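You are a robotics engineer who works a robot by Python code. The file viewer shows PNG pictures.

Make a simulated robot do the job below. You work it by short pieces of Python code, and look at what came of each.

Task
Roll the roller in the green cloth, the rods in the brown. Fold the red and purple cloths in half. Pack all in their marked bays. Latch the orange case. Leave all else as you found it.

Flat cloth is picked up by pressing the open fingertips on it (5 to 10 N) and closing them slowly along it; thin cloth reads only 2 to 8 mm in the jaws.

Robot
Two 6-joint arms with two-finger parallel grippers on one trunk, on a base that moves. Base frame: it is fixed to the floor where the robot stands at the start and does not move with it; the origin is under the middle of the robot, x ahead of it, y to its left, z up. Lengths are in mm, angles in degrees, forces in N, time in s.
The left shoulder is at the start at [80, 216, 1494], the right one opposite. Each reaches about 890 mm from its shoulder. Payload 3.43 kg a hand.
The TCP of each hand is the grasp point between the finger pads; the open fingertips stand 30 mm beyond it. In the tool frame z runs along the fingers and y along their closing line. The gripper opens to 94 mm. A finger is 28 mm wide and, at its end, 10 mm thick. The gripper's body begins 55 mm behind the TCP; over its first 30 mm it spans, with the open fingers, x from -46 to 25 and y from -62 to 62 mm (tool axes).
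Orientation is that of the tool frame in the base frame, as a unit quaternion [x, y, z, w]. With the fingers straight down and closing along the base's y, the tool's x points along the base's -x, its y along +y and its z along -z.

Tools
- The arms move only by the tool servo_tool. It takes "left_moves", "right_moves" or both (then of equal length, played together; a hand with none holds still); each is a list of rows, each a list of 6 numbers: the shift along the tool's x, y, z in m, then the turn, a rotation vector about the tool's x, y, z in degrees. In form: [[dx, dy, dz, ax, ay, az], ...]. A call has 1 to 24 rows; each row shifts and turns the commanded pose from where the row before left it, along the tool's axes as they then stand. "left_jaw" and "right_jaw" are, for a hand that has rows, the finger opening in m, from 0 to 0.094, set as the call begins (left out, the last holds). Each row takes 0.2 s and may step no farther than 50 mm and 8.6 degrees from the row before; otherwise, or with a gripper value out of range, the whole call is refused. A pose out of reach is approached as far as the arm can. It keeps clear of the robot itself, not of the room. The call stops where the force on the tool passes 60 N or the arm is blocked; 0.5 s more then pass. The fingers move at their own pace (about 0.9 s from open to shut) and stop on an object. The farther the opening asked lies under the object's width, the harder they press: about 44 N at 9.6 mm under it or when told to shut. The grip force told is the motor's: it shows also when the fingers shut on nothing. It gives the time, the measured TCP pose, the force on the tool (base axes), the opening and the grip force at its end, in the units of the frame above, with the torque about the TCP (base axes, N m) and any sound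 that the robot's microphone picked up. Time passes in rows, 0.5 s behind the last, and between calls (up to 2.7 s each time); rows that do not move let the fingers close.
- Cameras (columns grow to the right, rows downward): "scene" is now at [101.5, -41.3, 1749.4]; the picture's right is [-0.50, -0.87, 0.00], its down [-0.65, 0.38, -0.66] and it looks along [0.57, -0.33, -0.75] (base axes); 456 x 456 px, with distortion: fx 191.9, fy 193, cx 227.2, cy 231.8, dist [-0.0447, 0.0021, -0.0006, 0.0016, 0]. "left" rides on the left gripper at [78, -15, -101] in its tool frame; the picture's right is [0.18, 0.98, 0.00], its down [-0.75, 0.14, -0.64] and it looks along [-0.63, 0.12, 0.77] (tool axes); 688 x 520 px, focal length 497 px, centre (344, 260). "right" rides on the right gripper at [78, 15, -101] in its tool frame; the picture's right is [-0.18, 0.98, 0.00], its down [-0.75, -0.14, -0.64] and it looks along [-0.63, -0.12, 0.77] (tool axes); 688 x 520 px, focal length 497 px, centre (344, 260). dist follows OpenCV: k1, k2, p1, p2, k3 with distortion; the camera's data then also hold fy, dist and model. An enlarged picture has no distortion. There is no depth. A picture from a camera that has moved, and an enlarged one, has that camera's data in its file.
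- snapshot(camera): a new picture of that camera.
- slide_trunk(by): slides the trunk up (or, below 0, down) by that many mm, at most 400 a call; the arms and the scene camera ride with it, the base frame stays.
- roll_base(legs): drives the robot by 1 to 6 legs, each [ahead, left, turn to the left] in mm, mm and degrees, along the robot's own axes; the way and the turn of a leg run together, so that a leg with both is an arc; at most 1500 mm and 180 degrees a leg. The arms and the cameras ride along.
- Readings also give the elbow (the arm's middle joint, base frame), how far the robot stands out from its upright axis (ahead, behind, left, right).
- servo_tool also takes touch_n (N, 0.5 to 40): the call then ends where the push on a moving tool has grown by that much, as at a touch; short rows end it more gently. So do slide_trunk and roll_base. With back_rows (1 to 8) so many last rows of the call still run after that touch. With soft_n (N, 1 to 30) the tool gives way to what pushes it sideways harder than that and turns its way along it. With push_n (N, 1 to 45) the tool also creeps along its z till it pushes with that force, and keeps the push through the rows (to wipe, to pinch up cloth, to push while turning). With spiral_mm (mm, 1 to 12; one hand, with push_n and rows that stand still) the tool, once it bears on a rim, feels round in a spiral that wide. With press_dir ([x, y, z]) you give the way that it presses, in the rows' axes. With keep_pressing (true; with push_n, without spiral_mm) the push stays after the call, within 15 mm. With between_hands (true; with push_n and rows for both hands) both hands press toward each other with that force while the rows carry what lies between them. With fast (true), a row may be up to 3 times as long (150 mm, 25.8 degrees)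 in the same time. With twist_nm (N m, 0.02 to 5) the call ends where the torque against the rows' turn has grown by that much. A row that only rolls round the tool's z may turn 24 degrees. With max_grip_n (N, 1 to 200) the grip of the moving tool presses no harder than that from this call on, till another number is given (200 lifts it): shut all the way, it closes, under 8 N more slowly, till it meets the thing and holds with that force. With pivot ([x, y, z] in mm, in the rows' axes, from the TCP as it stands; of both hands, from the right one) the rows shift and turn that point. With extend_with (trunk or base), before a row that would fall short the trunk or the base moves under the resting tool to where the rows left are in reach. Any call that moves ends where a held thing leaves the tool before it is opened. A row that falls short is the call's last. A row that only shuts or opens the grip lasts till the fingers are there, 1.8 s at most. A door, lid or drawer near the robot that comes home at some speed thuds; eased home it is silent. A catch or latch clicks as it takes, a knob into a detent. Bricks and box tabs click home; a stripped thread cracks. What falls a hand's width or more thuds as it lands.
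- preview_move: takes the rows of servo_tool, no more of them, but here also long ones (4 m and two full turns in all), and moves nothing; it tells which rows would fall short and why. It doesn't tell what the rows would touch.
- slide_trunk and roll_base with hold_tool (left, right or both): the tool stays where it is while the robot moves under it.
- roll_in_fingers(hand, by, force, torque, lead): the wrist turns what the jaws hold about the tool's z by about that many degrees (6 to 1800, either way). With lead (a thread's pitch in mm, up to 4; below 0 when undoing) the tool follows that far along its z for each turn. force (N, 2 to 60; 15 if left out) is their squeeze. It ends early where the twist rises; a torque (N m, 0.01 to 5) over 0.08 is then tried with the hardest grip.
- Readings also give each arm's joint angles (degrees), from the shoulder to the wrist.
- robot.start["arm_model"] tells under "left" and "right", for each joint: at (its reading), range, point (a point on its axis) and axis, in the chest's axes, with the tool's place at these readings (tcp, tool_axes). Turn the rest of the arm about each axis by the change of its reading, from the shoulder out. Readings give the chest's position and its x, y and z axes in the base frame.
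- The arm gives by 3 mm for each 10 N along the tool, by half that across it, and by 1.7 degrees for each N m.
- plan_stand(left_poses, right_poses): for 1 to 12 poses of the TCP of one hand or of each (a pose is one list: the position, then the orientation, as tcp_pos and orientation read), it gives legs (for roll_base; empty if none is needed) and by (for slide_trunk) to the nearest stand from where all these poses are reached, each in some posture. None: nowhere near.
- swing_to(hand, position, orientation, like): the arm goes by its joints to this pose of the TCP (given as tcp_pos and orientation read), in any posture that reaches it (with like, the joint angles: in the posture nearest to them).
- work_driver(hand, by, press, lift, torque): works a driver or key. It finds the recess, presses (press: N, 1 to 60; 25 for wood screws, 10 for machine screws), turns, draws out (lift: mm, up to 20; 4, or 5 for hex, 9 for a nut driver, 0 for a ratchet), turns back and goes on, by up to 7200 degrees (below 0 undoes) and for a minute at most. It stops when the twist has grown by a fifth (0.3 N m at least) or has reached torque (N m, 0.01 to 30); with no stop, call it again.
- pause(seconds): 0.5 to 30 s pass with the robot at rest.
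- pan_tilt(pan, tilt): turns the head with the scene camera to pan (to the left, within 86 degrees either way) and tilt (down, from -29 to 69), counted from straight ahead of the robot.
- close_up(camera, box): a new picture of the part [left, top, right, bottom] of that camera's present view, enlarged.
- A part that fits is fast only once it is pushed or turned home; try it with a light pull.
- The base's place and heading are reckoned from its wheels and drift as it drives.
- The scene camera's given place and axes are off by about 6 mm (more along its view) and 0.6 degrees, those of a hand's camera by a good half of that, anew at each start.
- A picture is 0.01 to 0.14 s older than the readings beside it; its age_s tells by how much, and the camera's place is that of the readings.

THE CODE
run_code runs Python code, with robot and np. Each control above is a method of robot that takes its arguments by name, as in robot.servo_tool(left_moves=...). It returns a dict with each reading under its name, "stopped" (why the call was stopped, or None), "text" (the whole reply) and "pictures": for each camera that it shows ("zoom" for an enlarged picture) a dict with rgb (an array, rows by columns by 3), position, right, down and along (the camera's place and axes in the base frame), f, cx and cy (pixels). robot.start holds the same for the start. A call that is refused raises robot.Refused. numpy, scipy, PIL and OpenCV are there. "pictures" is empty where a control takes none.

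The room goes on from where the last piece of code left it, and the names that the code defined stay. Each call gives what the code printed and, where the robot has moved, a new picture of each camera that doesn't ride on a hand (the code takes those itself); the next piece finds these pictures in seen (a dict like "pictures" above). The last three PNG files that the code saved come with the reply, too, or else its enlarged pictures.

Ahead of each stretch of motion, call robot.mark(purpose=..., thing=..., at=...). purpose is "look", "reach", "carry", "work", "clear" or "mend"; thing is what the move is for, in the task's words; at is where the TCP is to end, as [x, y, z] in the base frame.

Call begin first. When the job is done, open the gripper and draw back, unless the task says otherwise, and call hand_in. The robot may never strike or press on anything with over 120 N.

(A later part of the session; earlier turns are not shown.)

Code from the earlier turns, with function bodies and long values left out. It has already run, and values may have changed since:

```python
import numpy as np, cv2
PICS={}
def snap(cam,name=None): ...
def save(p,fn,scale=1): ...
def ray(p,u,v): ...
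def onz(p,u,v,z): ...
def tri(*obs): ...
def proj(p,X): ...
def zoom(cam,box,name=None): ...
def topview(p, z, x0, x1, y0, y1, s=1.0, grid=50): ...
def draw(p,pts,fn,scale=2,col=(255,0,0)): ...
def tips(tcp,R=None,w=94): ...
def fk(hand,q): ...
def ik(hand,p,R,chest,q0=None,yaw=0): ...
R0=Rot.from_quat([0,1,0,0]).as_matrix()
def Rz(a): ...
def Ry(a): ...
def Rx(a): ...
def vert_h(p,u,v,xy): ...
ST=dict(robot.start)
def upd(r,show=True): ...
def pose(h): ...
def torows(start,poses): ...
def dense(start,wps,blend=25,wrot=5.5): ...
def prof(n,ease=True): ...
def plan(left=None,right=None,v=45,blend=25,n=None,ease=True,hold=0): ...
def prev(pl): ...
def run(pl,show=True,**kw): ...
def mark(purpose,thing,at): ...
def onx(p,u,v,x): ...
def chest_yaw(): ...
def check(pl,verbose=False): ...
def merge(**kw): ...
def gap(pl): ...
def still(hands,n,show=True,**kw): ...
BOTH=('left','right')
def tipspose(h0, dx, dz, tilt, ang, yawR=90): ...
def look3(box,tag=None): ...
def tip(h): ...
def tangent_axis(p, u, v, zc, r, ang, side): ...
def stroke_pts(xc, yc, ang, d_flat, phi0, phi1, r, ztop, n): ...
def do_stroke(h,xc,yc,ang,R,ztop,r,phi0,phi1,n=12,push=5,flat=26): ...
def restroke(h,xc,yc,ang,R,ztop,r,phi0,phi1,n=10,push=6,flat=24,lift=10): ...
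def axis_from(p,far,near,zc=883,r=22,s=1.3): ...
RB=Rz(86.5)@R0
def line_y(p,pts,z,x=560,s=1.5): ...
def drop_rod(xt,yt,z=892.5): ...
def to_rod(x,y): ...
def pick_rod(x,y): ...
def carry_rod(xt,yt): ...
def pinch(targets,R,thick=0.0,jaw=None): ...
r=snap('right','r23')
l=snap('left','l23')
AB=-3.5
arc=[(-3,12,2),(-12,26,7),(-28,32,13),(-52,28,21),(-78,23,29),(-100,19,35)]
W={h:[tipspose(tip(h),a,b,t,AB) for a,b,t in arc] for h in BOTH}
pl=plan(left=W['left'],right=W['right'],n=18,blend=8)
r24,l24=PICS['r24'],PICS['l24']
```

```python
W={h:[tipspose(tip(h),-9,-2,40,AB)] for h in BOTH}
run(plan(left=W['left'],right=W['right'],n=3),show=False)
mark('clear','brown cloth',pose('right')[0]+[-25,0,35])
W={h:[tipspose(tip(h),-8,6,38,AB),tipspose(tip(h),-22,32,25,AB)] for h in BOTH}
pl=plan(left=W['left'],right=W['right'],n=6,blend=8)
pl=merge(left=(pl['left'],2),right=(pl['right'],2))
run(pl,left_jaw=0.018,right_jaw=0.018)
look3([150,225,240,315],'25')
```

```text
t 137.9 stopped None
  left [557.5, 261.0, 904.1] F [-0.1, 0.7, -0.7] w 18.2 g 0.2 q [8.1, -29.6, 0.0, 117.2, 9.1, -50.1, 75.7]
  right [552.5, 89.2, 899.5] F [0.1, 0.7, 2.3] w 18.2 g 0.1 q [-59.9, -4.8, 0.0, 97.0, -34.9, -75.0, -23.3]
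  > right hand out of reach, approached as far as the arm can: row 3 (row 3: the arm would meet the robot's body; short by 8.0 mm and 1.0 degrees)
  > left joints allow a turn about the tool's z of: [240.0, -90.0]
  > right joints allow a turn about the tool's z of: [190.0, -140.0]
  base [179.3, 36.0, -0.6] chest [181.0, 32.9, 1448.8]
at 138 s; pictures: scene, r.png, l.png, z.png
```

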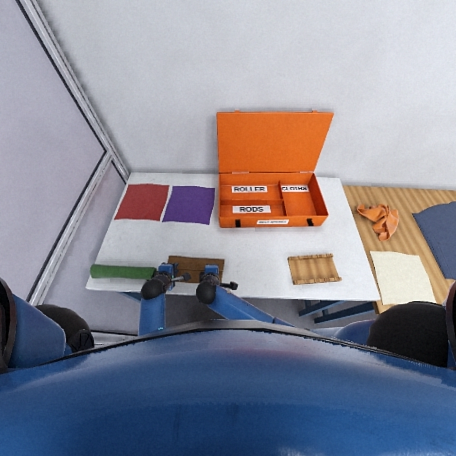

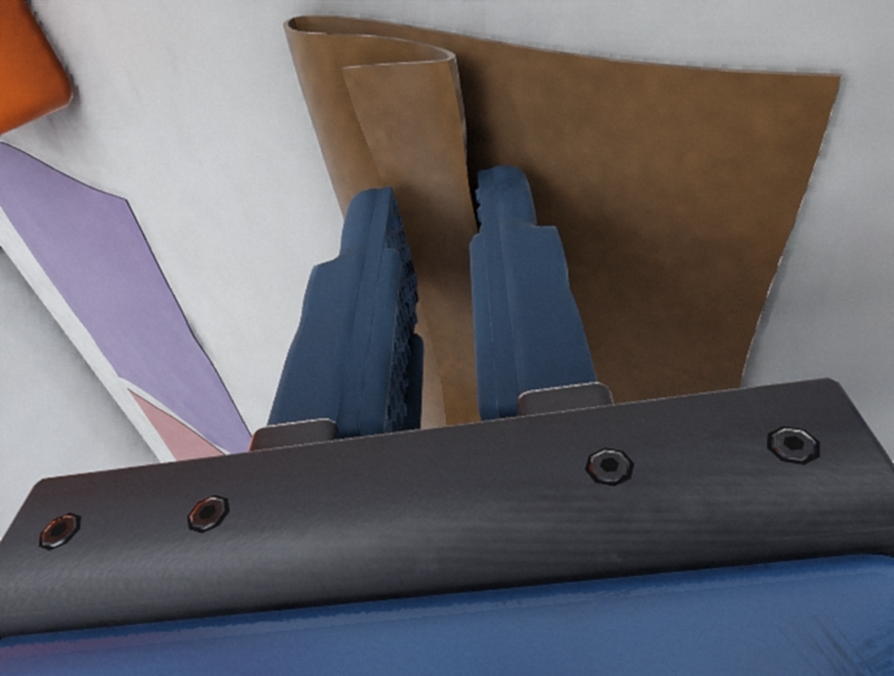

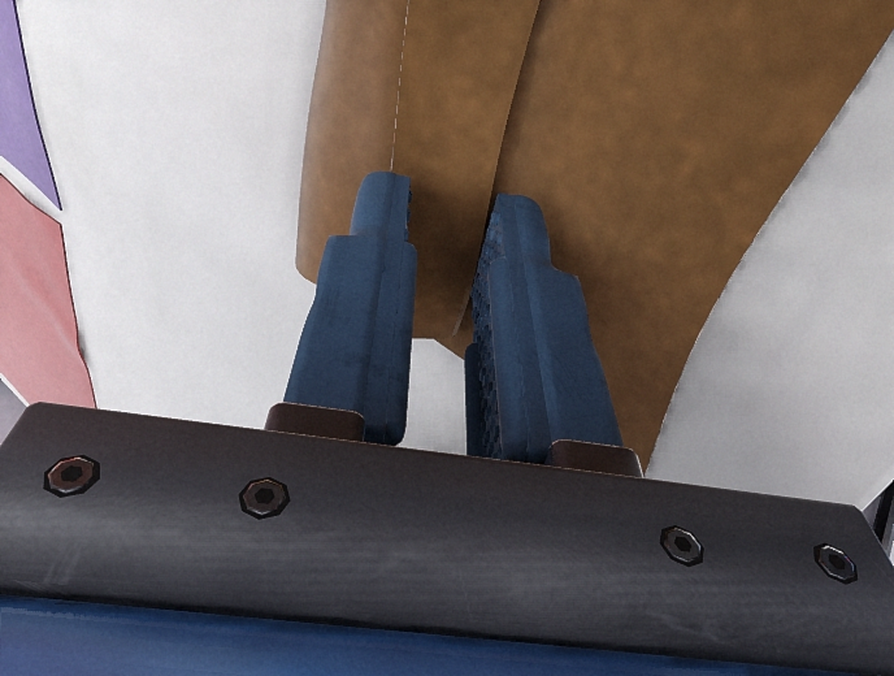

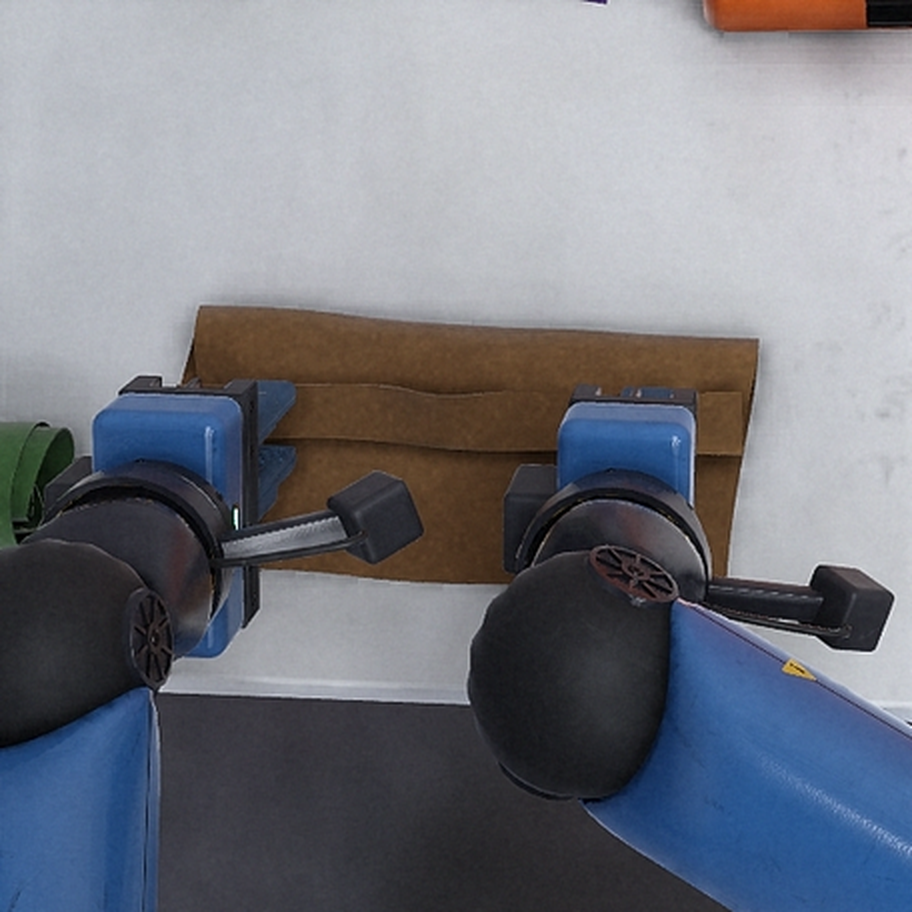

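```python
r25,l25,z25=PICS['r25'],PICS['l25'],PICS['z25']
print(tip('right'),tip('left'))
print('far', tangent_axis(r25,335/1.3,180/1.3,867.5,7,AB,1), tangent_axis(l25,318/1.3,80/1.3,867.5,7,AB,1),tangent_axis(z25,450/2,325/2,867.5,7,AB,1))
for z in (862,866,870,874):
    print(z,'fold l',onz(l25,528/1.3,50/1.3,z),'scene',onz(z25,330/2,439/2,z),onz(z25,460/2,451/2,z),onz(z25,720/2,455/2,z),'r',onz(r25,462/1.3,110/1.3,z))
save(zoom('right',[200,0,420,170]),'r.png',1.3)
save(topview(z25,868,460,700,0,340,2.5,20),'b.png')
```

```text
[571.2  88.2 876. ] [576.1 259.8 880.6]
far [606.4  78.2 867.5] [622.7 240.  867.5] [613.5 181.6 867.5]
862 fold l [574.7 219.8 862. ] scene [568.9 232.4 862. ] [562.7 173.6 862. ] [559.5  57.1 862. ] r [571.1  62.3 862. ]
866 fold l [572.5 218.8 866. ] scene [567.5 231.4 866. ] [561.3 172.9 866. ] [558.2  57.  866. ] r [567.5  60.6 866. ]
870 fold l [570.2 217.8 870. ] scene [566.1 230.5 870. ] [560.  172.2 870. ] [556.8  56.9 870. ] r [563.9  58.8 870. ]
874 fold l [567.9 216.8 874. ] scene [564.8 229.5 874. ] [558.6 171.5 874. ] [555.5  56.8 874. ] r [560.2  57.  874. ]
at 138 s; pictures: r.png, b.png
```

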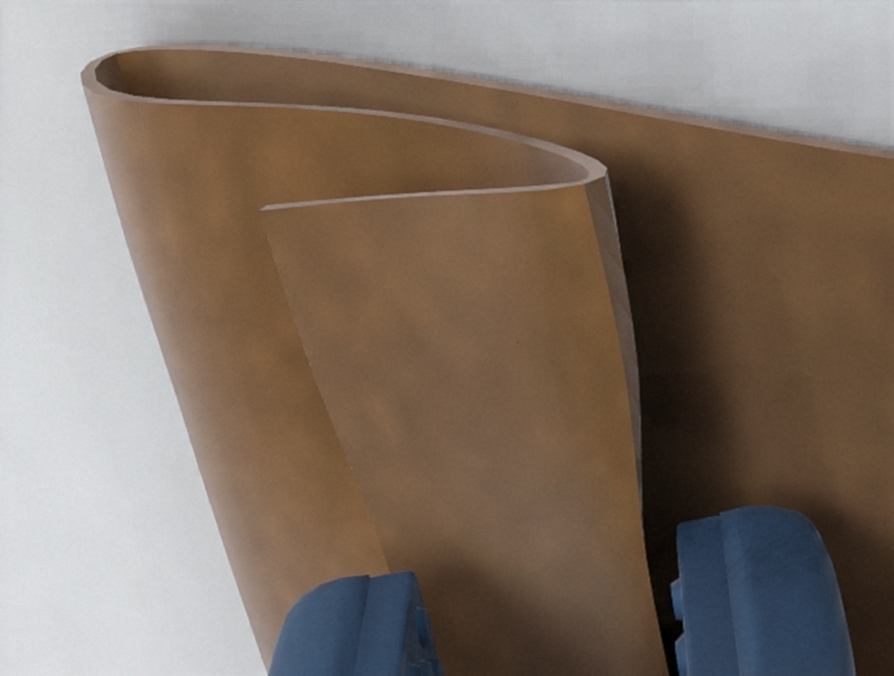

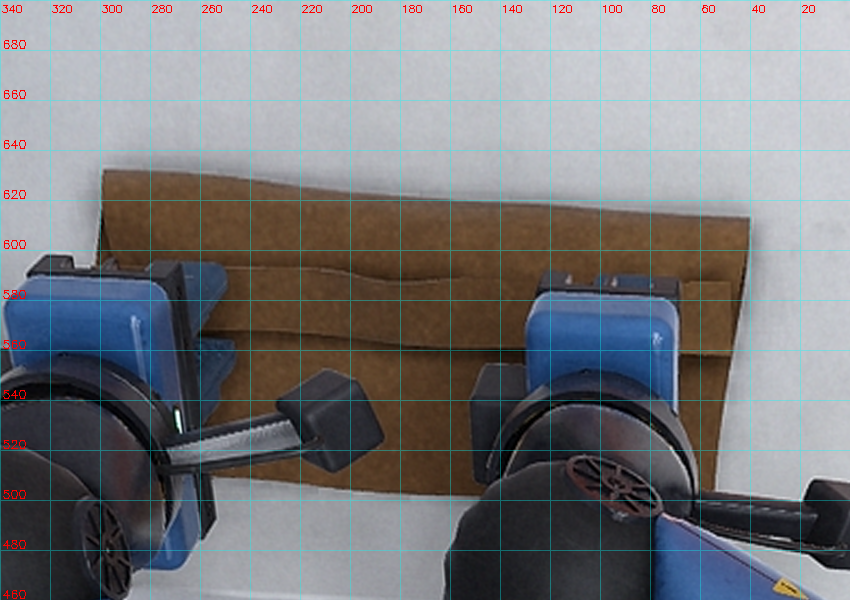

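```python
RLb=Rz(-4.5)@R0
tr,tl=tip('right'),tip('left')
pr=plan(right=[tipspose(tr,-7,7,30,AB),tipspose(tr,-8,24,18,AB),([595,-8,925],RB)],v=40,blend=8)['right']
pL=plan(left=[tipspose(tl,-5,7,32,AB),tipspose(tl,-4,28,20,AB),([604,176,925],RLb)],v=46,blend=8)['left']
pl=merge(right=(pr,0),left=(pL,0)); check(pl); prev(pl); print(gap(pl))
for a,b in zip(pl['left'],pl['right']): print((a[0]+30*a[1][:,2]).round(),(b[0]+30*b[1][:,2]).round())
```

```text
right rows 15 ik worst 0.0 elbow min z 1085 end q [ -28.    4.    0.  100.    0. -104.  -59.]
left rows 15 ik worst 0.0 elbow min z 1085 end q [ -11.   -1.    0.  105.   -0. -105.    7.]
every row is in reach
91
[573. 260. 885.] [568.  88. 879.]
[572. 260. 898.] [564.  89. 886.]
[573. 258. 908.] [563.  89. 896.]
[576. 250. 907.] [570.  68. 899.]
[579. 242. 906.] [582.  32. 897.]
[581. 234. 904.] [590.   6. 896.]
[584. 227. 903.] [595.  -8. 895.]
[587. 219. 902.] [595.  -8. 895.]
[590. 212. 901.] [595.  -8. 895.]
[592. 204. 900.] [595.  -8. 895.]
[595. 197. 898.] [595.  -8. 895.]
[598. 191. 897.] [595.  -8. 895.]
[601. 184. 896.] [595.  -8. 895.]
[603. 179. 895.] [595.  -8. 895.]
[604. 176. 895.] [595.  -8. 895.]
at 138 s; pictures: scene
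```

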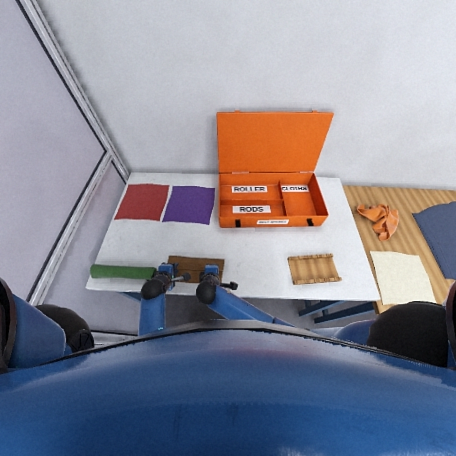

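```python
mark('reach','rods',[604,176,905])
run({h:ps[:4] for h,ps in pl.items()},show=False)
run({h:ps[4:] for h,ps in pl.items()},left_jaw=0.094,right_jaw=0.06)
look3([150,225,240,315],'26')
```

```text
t 141.9 stopped None
  left [604.2, 175.9, 925.1] F [0.5, 0.7, -2.1] w 94.0 g 0.1 q [-11.3, -1.0, 0.0, 105.6, -0.1, -104.5, 7.4]
  right [594.6, -7.6, 925.4] F [1.2, 1.6, 0.0] w 60.0 g 0.0 q [-28.3, 3.9, 0.0, 100.1, 0.0, -103.9, -58.6]
  > left joints allow a turn about the tool's z of: [180.0, -160.0]
  > right joints allow a turn about the tool's z of: [230.0, -110.0]
  base [179.3, 36.0, -0.6] chest [181.4, 32.8, 1448.7]
at 142 s; pictures: scene, r.png, l.png, z.png
```

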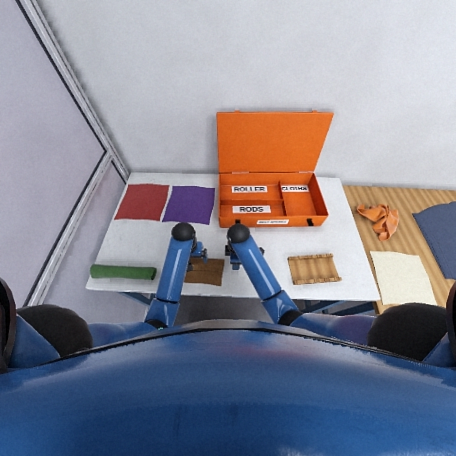

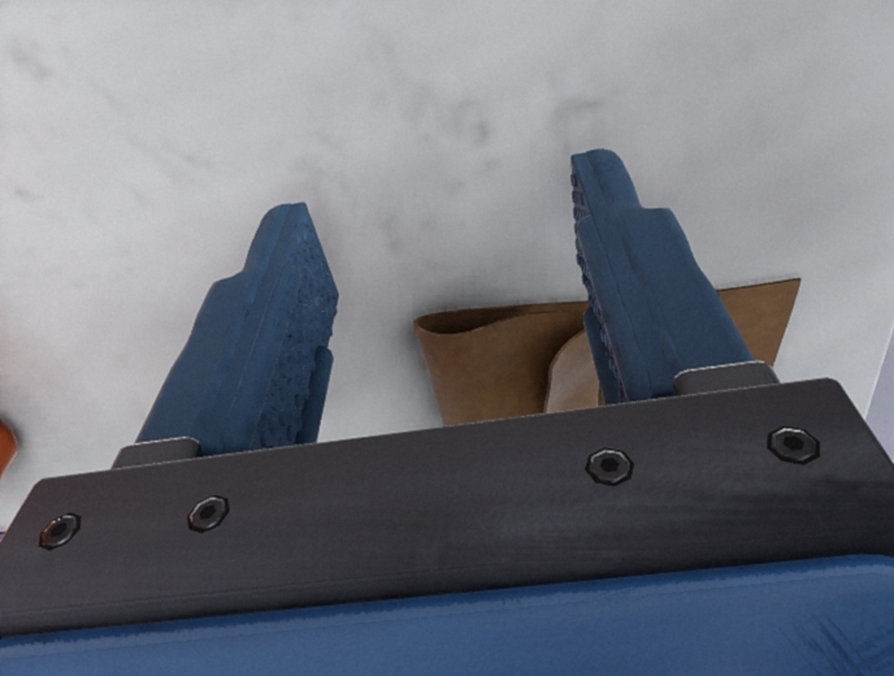

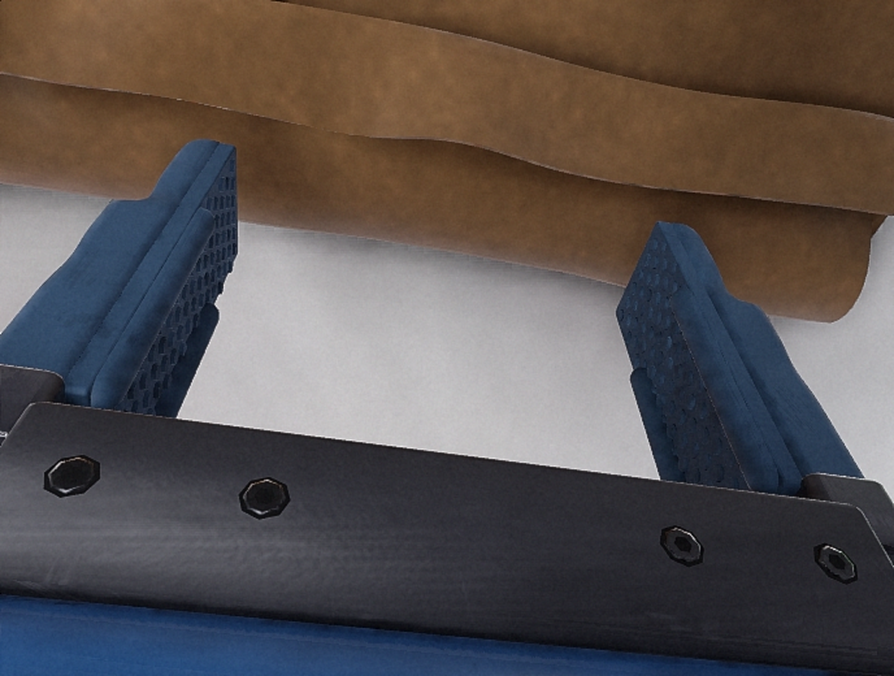

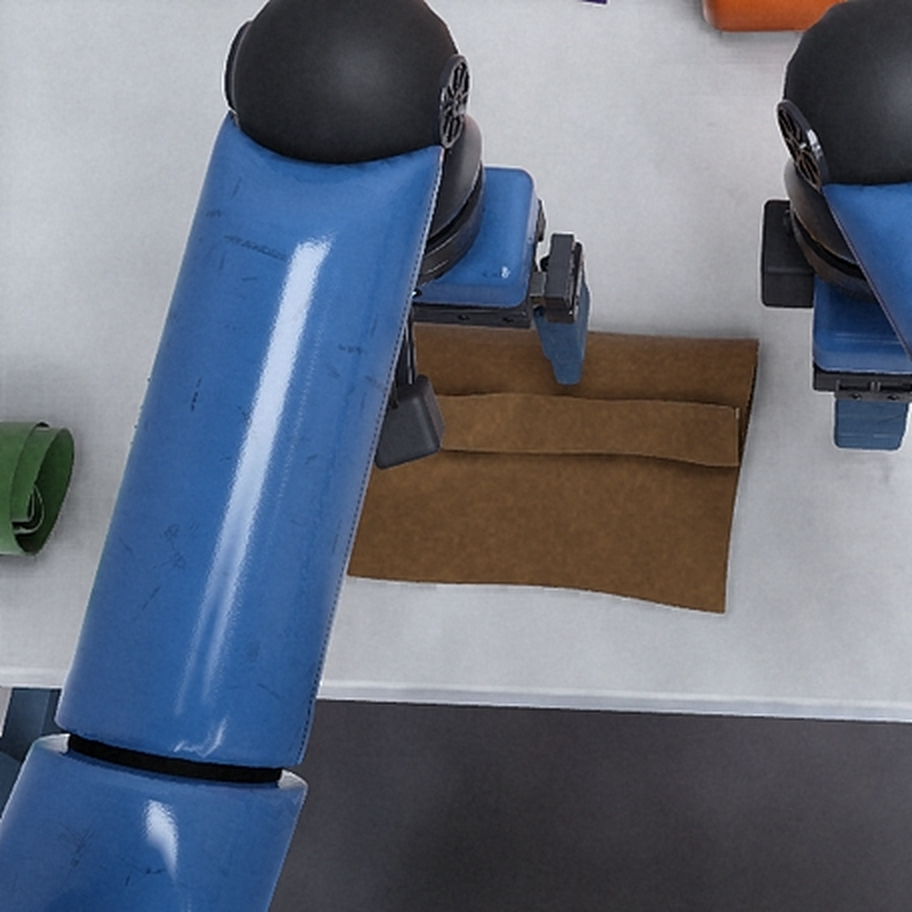

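```python
l26,z26=PICS['l26'],PICS['z26']
for z in (862,866,870,874): print(z,[onz(l26,u/1.3,v/1.3,z) for u,v in ((300,3),(450,33),(640,80),(850,108))])
for u,v in ((260,226),(450,254),(600,282)): print('far',tangent_axis(l26,u/1.3,v/1.3,867.5,7.3,AB,1))
for u,v in ((620,333),(700,338)): print('far s',tangent_axis(z26,u/2,v/2,867.5,7.3,AB,1))
ch=np.array(ST['chest position'])
for back in (0,70):
  for h,y,x in (('right',89,596),('left',255,609)):
    p,R=tipspose([x,y,864],-12,16,50,-4.5)
    q,e,pts=ik(h,p,R,ch-[back,0,0],[-50,0,0,100,-30,-70,-30] if h=='right' else [5,-20,0,115,5,-50,80],chest_yaw()); print(back,h,q.round(),round(e,1),'elbow',(pts[3]-ch+[back,0,0]).round(),'wrist',(pts[5]-ch+[back,0,0]).round())
```

```text
862 [array([565.3, 137.6, 862. ]), array([568.1, 172.6, 862. ]), array([573.9, 220.5, 862. ]), array([575.1, 275.7, 862. ])]
866 [array([564.3, 138.3, 866. ]), array([567. , 172.5, 866. ]), array([572.7, 219.2, 866. ]), array([573.9, 273. , 866. ])]
870 [array([563.3, 139. , 870. ]), array([566. , 172.3, 870. ]), array([571.5, 217.9, 870. ]), array([572.6, 270.4, 870. ])]
874 [array([562.3, 139.8, 874. ]), array([564.9, 172.2, 874. ]), array([570.3, 216.6, 874. ]), array([571.4, 267.7, 874. ])]
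far [613.7 126.6 867.5]
far [617.1 179.  867.5]
far [622.1 223.3 867.5]
far s [608.3 103.4 867.5]
far s [605.5  66.7 867.5]
0 right [-64.  -5.   0.  92. -48. -71. -12.] 0.0 elbow [  81. -210. -364.] wrist [ 223.   71. -418.]
0 left [  9. -31.   0. 111.  18. -33.  66.] 0.0 elbow [ -68.  193. -331.] wrist [ 236.  237. -418.]
70 right [-54.   1.   0.  85. -46. -63. -19.] 0.0 elbow [ 104. -180. -361.] wrist [ 293.   71. -418.]
70 left [  6. -20.   0. 105.  13. -36.  73.] 0.0 elbow [  -6.  206. -353.] wrist [ 306.  237. -418.]
at 142 s; pictures: none, as the robot has not moved
```

```python
mark('reach','rods',[595,89,894])
upd(robot.roll_base(legs=[[-70,0,0]]),False)
RB5=Rz(85)@R0
pL=plan(left=[([608,257,925],RB5),([610,257,916],RB5)],v=46,blend=8)['left']
pr=plan(right=[([593,87,925],RB5),([595,88,916],RB5)],n=7,blend=8)['right']
pl=merge(left=(pL,0),right=(pr,len(pL)-7)); check(pl); print(gap(pl))
if gap(pl)>=85:
    run(pl,left_jaw=0.050,right_jaw=0.050)
    look3([160,215,240,295],'27')
```

```text
left rows 13 ik worst 0.0 elbow min z 1086 end q [   2.   11.    0.   90.   -0. -100.   84.]
right rows 13 ik worst 0.0 elbow min z 1090 end q [-34.  23.   0.  72.   0. -95. -52.]
89
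t 146.6 stopped None
  left [613.0, 256.7, 914.5] F [-1.1, -0.5, 0.2] w 49.0 g 0.0 q [1.8, 10.6, 0.0, 89.7, 0.1, -100.4, 83.8]
  right [597.6, 87.8, 914.3] F [-0.6, 1.3, 2.0] w 50.5 g 0.0 q [-33.9, 22.4, 0.0, 72.7, 0.2, -95.2, -52.0]
  > left joints allow a turn about the tool's z of: [250.0, -80.0]
  > right joints allow a turn about the tool's z of: [220.0, -120.0]
  base [106.7, 33.5, -0.7] chest [109.3, 33.6, 1448.7]
at 147 s; pictures: scene, r.png, l.png, z.png
```

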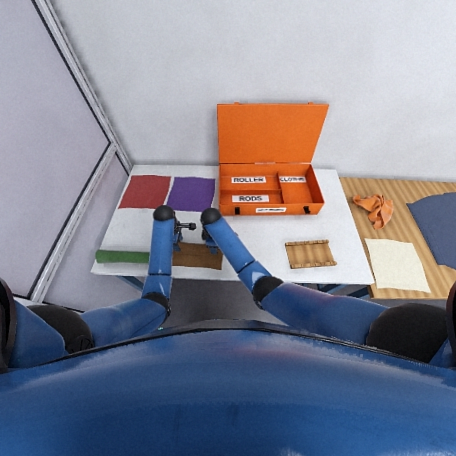

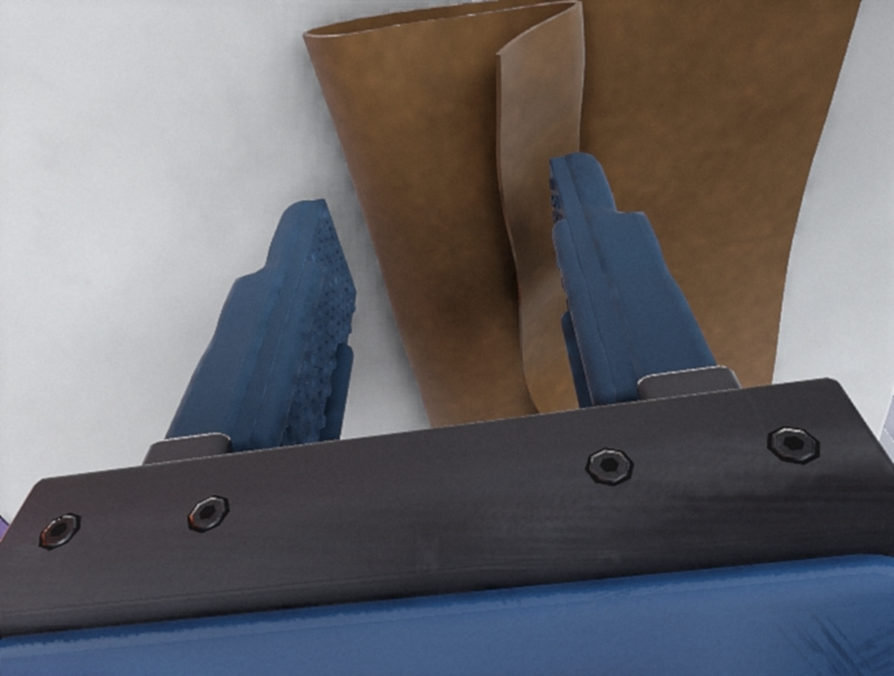

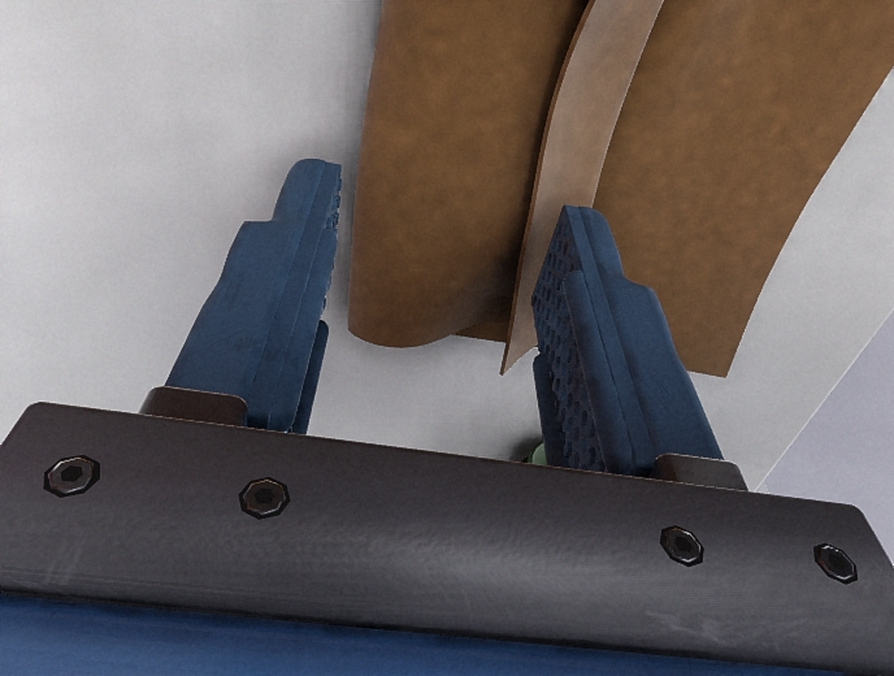

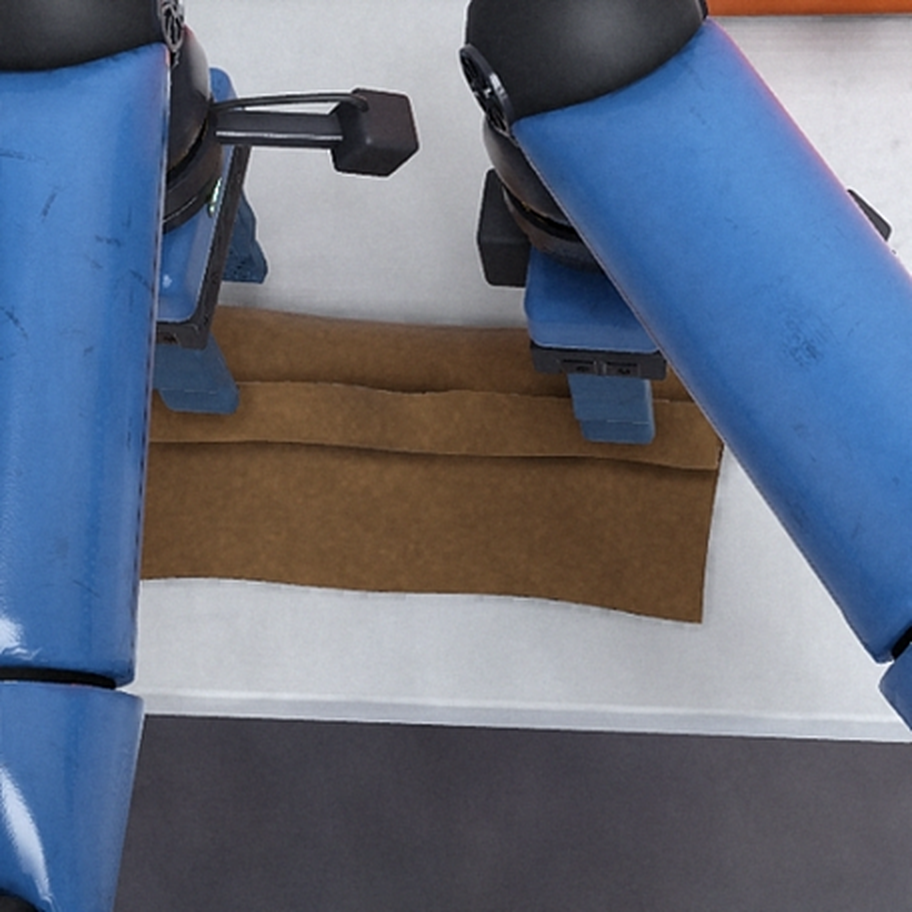

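```python
r27,l27=PICS['r27'],PICS['l27']
for u,v in ((358,190),(390,305),(425,410)): print('far r',tangent_axis(r27,u/1.3,v/1.3,867.5,7.3,-5,1))
for u,v in ((380,20),(362,150),(352,260)): print('far l',tangent_axis(l27,u/1.3,v/1.3,867.5,7.3,-5,1))
print('fold r',onz(r27,581/1.3,140/1.3,866),'fold l',onz(l27,603/1.3,170/1.3,866))
print('leg edge r',[onz(r27,503/1.3,200/1.3,z) for z in (875,882)],'l',[onz(l27,537/1.3,180/1.3,z) for z in (875,882)])
```

```text
far r [610.6  77.1 867.5]
far r [614.4 113.1 867.5]
far r [617.2 156.9 867.5]
far l [623.6 215.6 867.5]
far l [627.1 244.7 867.5]
far l [629.3 276.1 867.5]
fold r [562.4  79.8 866. ] fold l [575.2 244.4 866. ]
leg edge r [array([583.4,  85.6, 875. ]), array([583.1,  81.8, 882. ])] l [array([592.7, 244.4, 875. ]), array([594.1, 241.1, 882. ])]
at 147 s; pictures: none, as the robot has not moved
```

```python
pl=plan(left=[([612,257,893.8],RB5)],right=[([597,88,893.8],RB5)],n=6,ease=False)
r=run(pl,touch_n=8)
save(snap('right'),'r0.png')
if max(r['left_tcp_pos'][2],r['right_tcp_pos'][2])<897:
    still(BOTH,1,left_jaw=0.0,right_jaw=0.0,max_grip_n=14)
save(snap('right','r28'),'r.png',1.3); save(snap('left','l28'),'l.png',1.3)
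```

```text
t 148.2 stopped None
  left [611.7, 257.1, 893.6] F [-1.1, 0.2, 2.1] w 49.0 g 0.6 q [1.8, 10.4, 0.0, 86.2, 0.1, -96.8, 83.7]
  right [597.4, 88.6, 894.2] F [0.4, 1.2, 2.9] w 50.5 g 0.6 q [-34.1, 22.9, 0.0, 68.3, -0.2, -91.6, -51.3]
  > left joints allow a turn about the tool's z of: [250.0, -80.0]
  > right joints allow a turn about the tool's z of: [220.0, -120.0]
  base [106.7, 33.5, -0.7] chest [108.8, 34.0, 1448.7]
t 150.0 stopped None
  left [611.2, 257.1, 894.5] F [-0.1, 0.2, 3.2] w 38.4 g 11.6 q [1.8, 10.2, 0.0, 86.6, 0.2, -96.7, 83.7]
  right [596.8, 88.4, 895.4] F [-0.8, 0.9, 5.3] w 38.4 g 11.3 q [-34.1, 22.9, 0.0, 68.5, -0.1, -91.8, -51.4]
  > left joints allow a turn about the tool's z of: [250.0, -80.0]
  > right joints allow a turn about the tool's z of: [220.0, -120.0]
  base [106.7, 33.5, -0.7] chest [108.3, 33.8, 1448.8]
at 150 s; pictures: scene, r0.png, r.png, l.png
```

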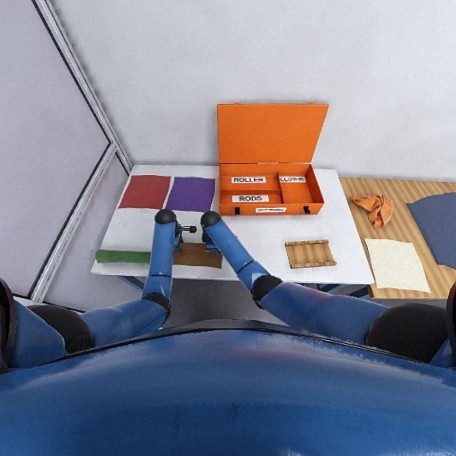

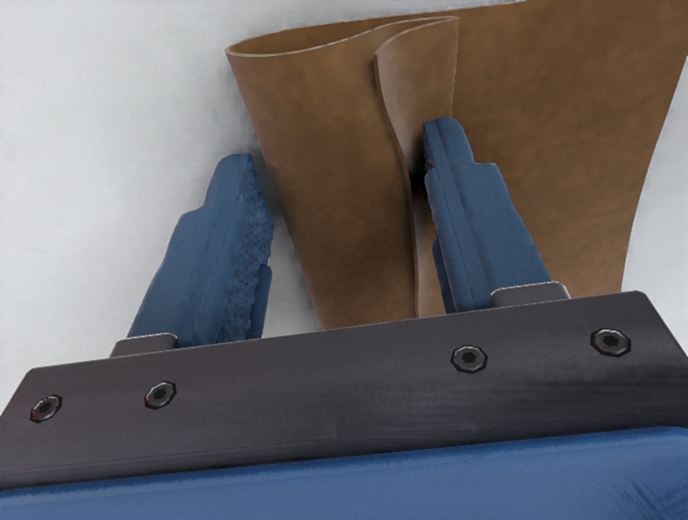

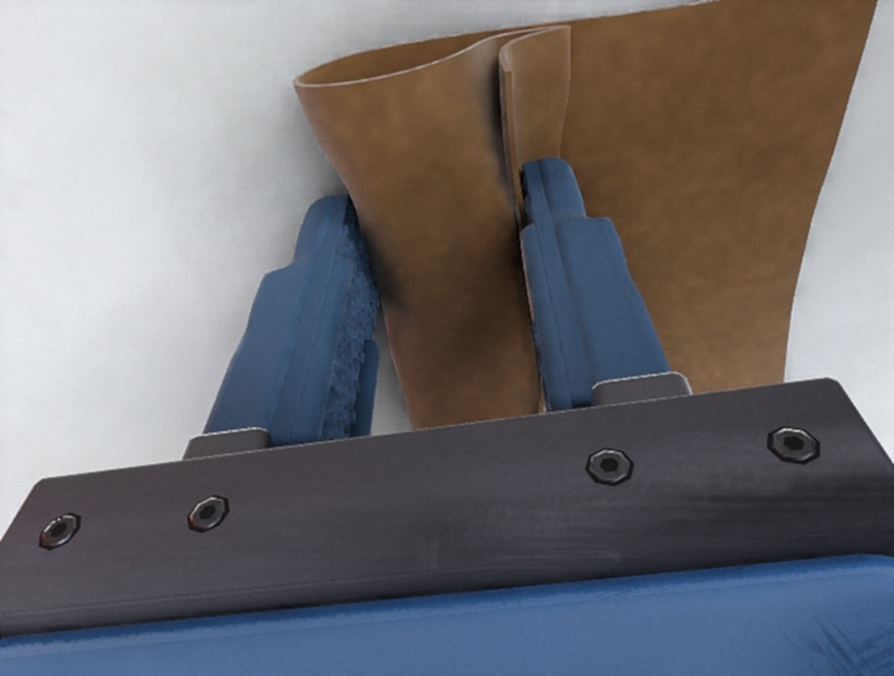

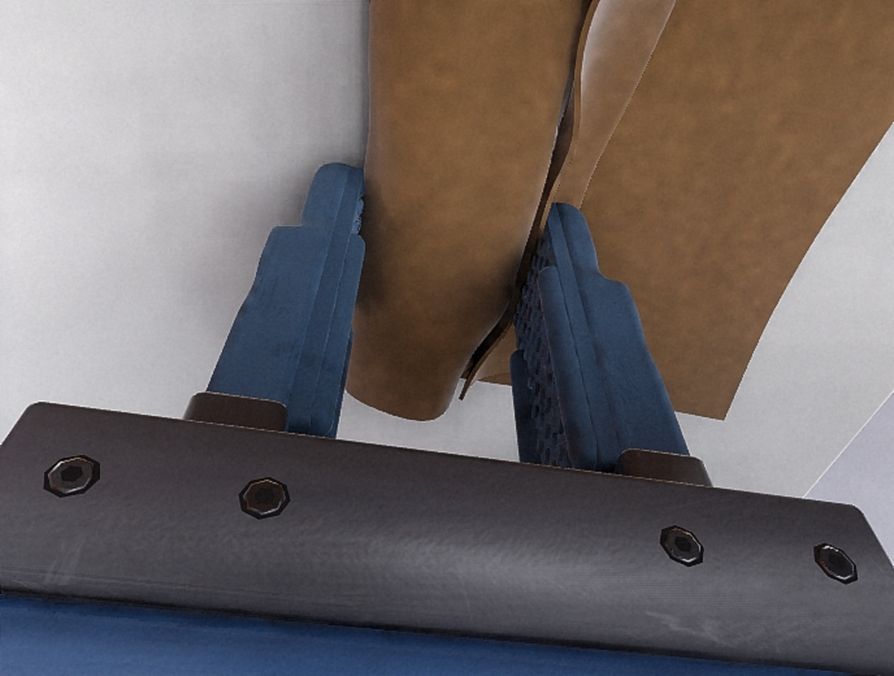

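```python
T0={h:tip(h) for h in BOTH}
arc=[(-1,8,1),(-3,16,9),(-7,25,27),(-13,29,47)]
W={h:[tipspose(T0[h],a,b,t,-5) for a,b,t in arc] for h in BOTH}
pl=plan(left=W['left'],right=W['right'],n=11,blend=6); check(pl); prev(pl)
mark('work','rods',pl['right'][-1][0])
run(pl)
look3([160,215,240,295],'29'); save(zoom('right',[200,0,480,210]),'r.png',1.3)
```

```text
left rows 11 ik worst 0.0 elbow min z 1085 end q [  6. -18.   0. 108.  12. -44.  74.]
right rows 11 ik worst 0.0 elbow min z 1088 end q [-52.   2.   0.  89. -42. -67. -25.]
every row is in reach
t 151.6 stopped stopped in row 5 (right hand): the held thing left the tool; the commanded pose is now the measured one
  left [599.4, 257.9, 911.8] F [1.2, 1.9, -0.9] w 19.0 g 0.4 q [2.9, -1.3, 0.0, 102.0, 1.9, -83.7, 82.8]
  right [584.5, 89.3, 912.6] F [0.4, 2.3, 2.1] w 20.8 g 0.2 q [-40.0, 12.8, 0.0, 84.9, -11.9, -85.2, -45.8]
  > left joints allow a turn about the tool's z of: [250.0, -90.0]
  > right joints allow a turn about the tool's z of: [210.0, -120.0]
  > stopped in row 5 (right hand): the held thing left the tool; the commanded pose is now the measured one
  base [106.7, 33.5, -0.7] chest [110.1, 34.1, 1448.7]
at 153 s; pictures: scene, l.png, z.png, r.png
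```

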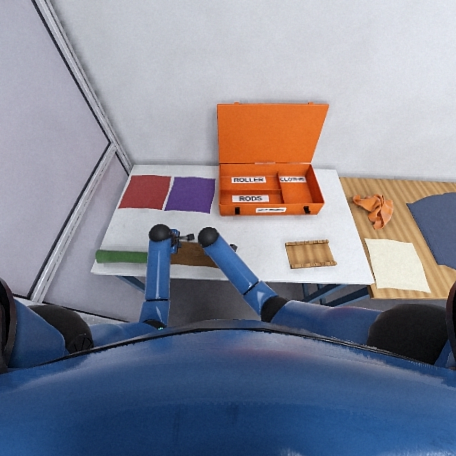

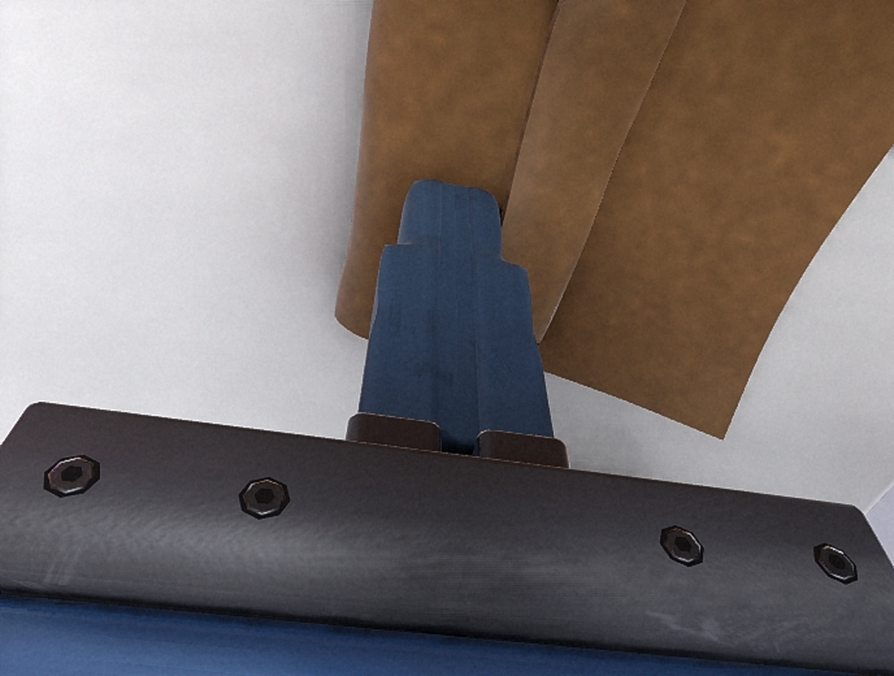

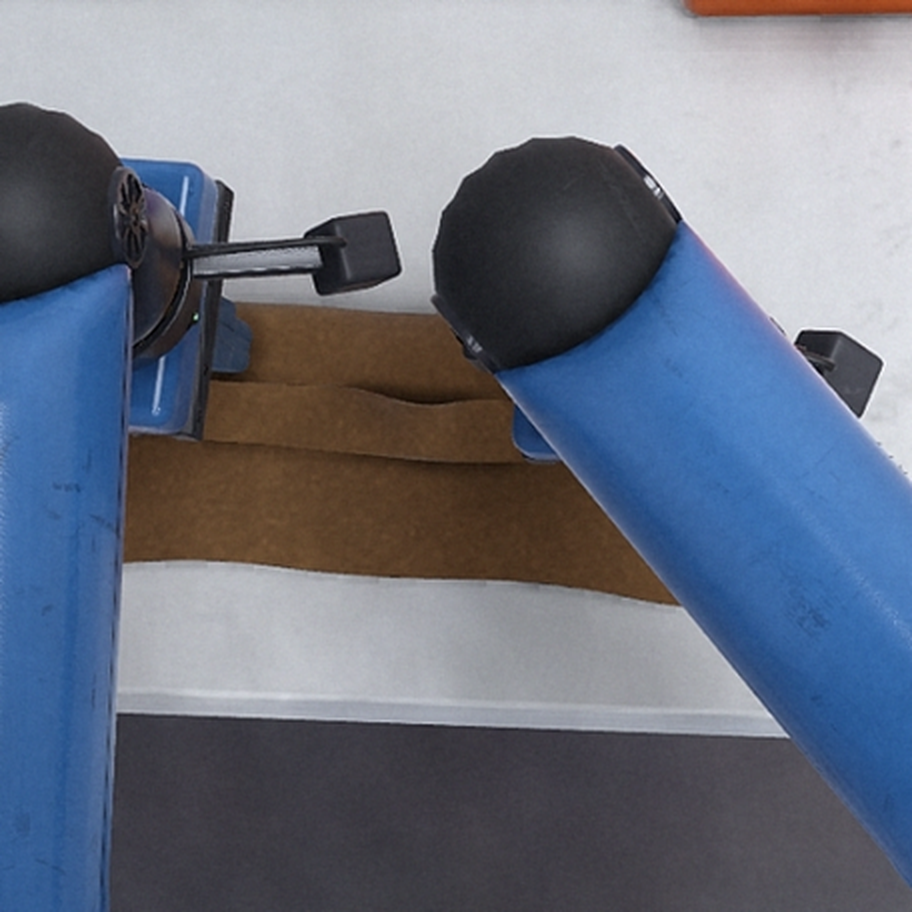

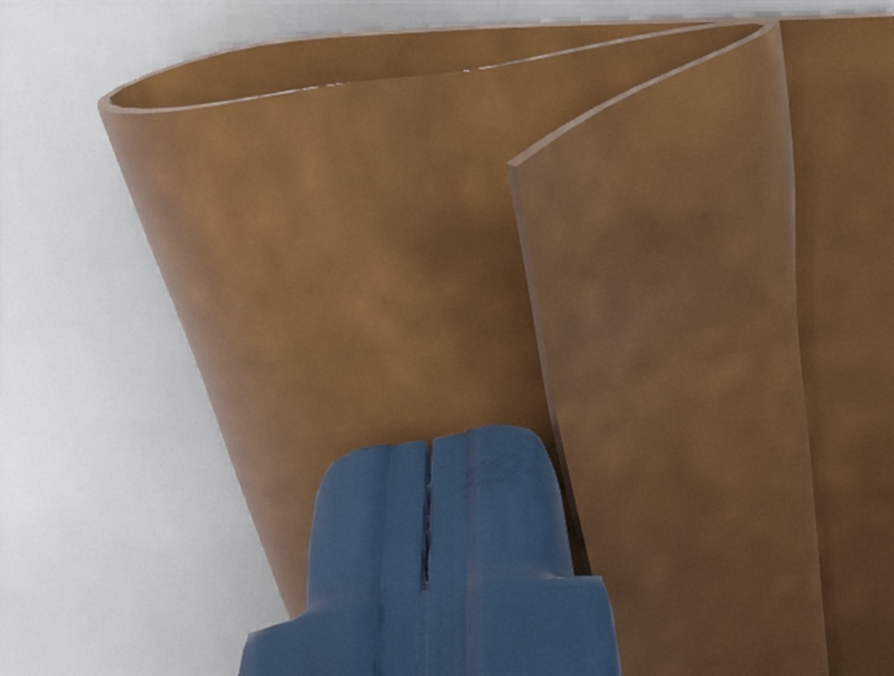

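```python
r29,l29,z29=PICS['r29'],PICS['l29'],PICS['z29']
save(r29,'r.png',1.3)
print(tip('right'),tip('left'))
for u,v in ((370,20),(358,170),(345,270)): print('far l',tangent_axis(l29,u/1.3,v/1.3,867.5,7.3,-5,1))
print('hem l',[onz(l29,u/1.3,v/1.3,861.5) for u,v in ((880,160),(815,255),(760,340))])
print('fold l',[onz(l29,u/1.3,v/1.3,865) for u,v in ((665,40),(615,165),(570,280))])
save(np.vstack([np.hstack([topview(r29,862,480,660,20,320,2,20),topview(l29,862,480,660,20,320,2,20)]),np.hstack([topview(z29,862,480,660,20,320,2,20)]*2)]),'t.png')
```

```text
[593.4  88.6 883.9] [608.2 257.2 883.1]
far l [627.  217.3 867.5]
far l [629.2 252.6 867.5]
far l [632.7 283.4 867.5]
hem l [array([522.6, 227.5, 861.5]), array([525.2, 251.4, 861.5]), array([527.4, 277.7, 861.5])]
fold l [array([572. , 211.5, 865. ]), array([574.9, 239. , 865. ]), array([578.2, 271.6, 865. ])]
at 153 s; pictures: r.png, t.png
```

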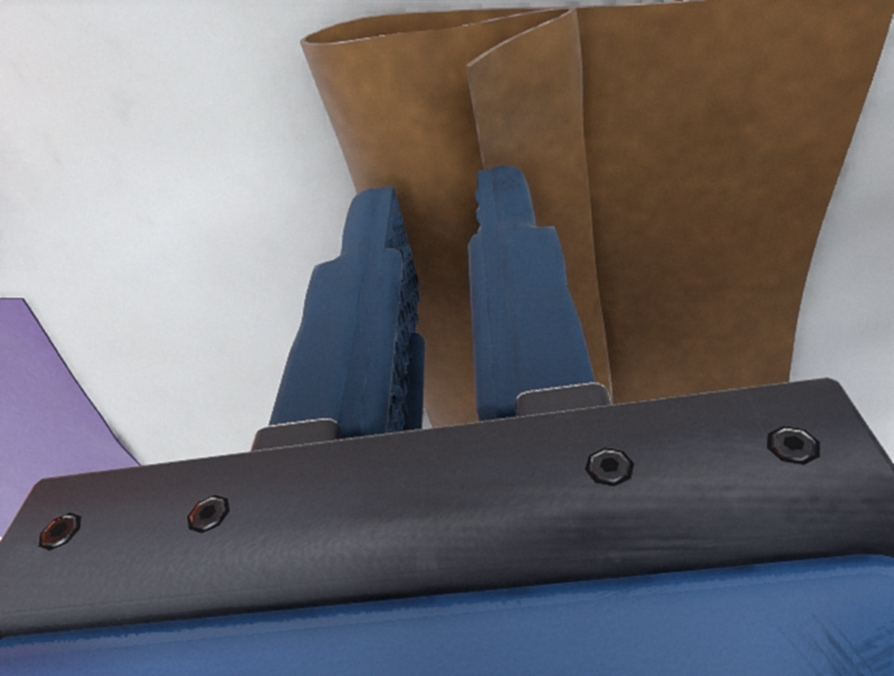

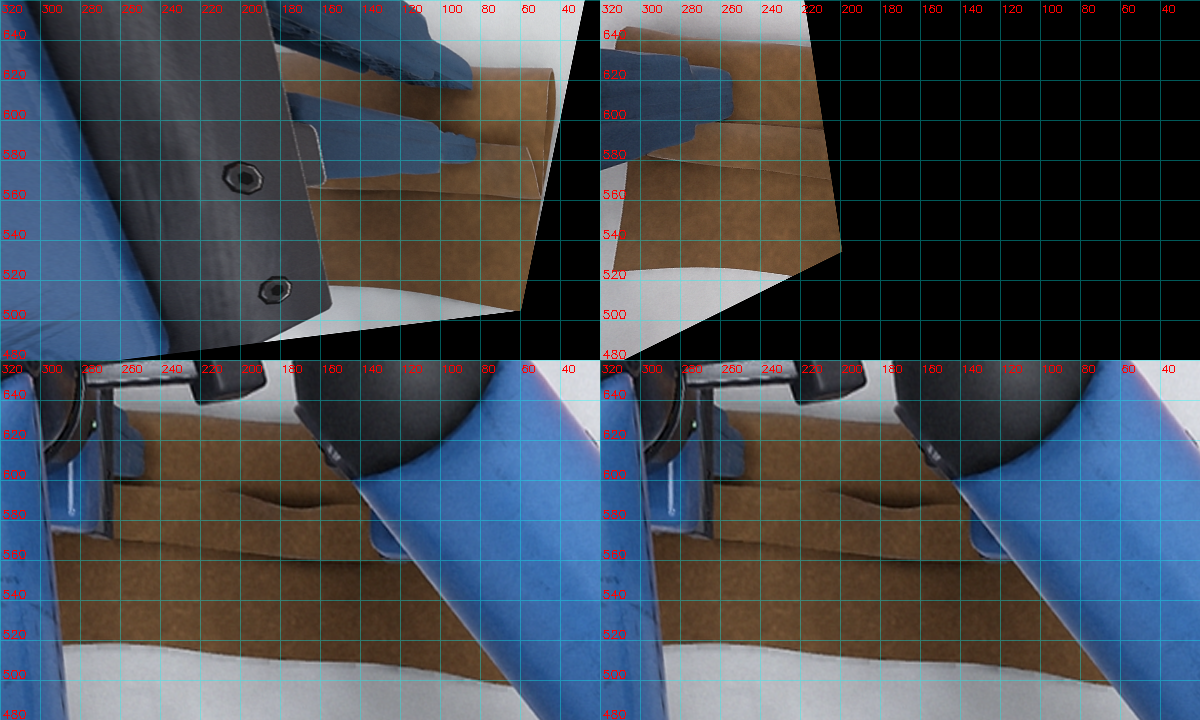

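```python
mark('mend','brown cloth',[530,90,892])
W={'right':[tipspose(tip('right'),-4,12,14,-5),([532,90,922],RB5),([530,90,903],RB5)],
   'left':[tipspose(tip('left'),-4,12,14,-5),([549,259,922],RB5),([547,259,903],RB5)]}
pl=plan(left=W['left'],right=W['right'],n=7,blend=8); check(pl); prev(pl)
run(pl,left_jaw=0.030,right_jaw=0.030)
r=snap('right','r30'); l=snap('left','l30')
save(np.hstack([topview(r,862,480,660,20,320,2,20),topview(l,862,480,660,20,320,2,20)]),'t.png')
save(r,'r.png'); save(l,'l.png')
```

```text
left rows 7 ik worst 0.0 elbow min z 1086 end q [   2.   -0.    0.  101.   -0. -101.   83.]
right rows 7 ik worst 0.0 elbow min z 1104 end q [-39.  13.   0.  84.   0. -97. -47.]
every row is in reach
t 154.4 stopped None
  left [546.0, 259.2, 903.1] F [-0.2, -1.7, 0.5] w 30.0 g 0.1 q [2.3, -0.2, 0.0, 100.8, 0.0, -100.5, 83.3]
  right [529.4, 89.8, 903.5] F [-0.4, 1.4, 1.4] w 30.0 g 0.1 q [-39.0, 13.1, 0.0, 84.3, 0.1, -97.6, -46.6]
  > left joints allow a turn about the tool's z of: [250.0, -80.0]
  > right joints allow a turn about the tool's z of: [210.0, -120.0]
  base [106.7, 33.5, -0.7] chest [109.4, 34.0, 1448.7]
at 154 s; pictures: scene, t.png, r.png, l.png
```

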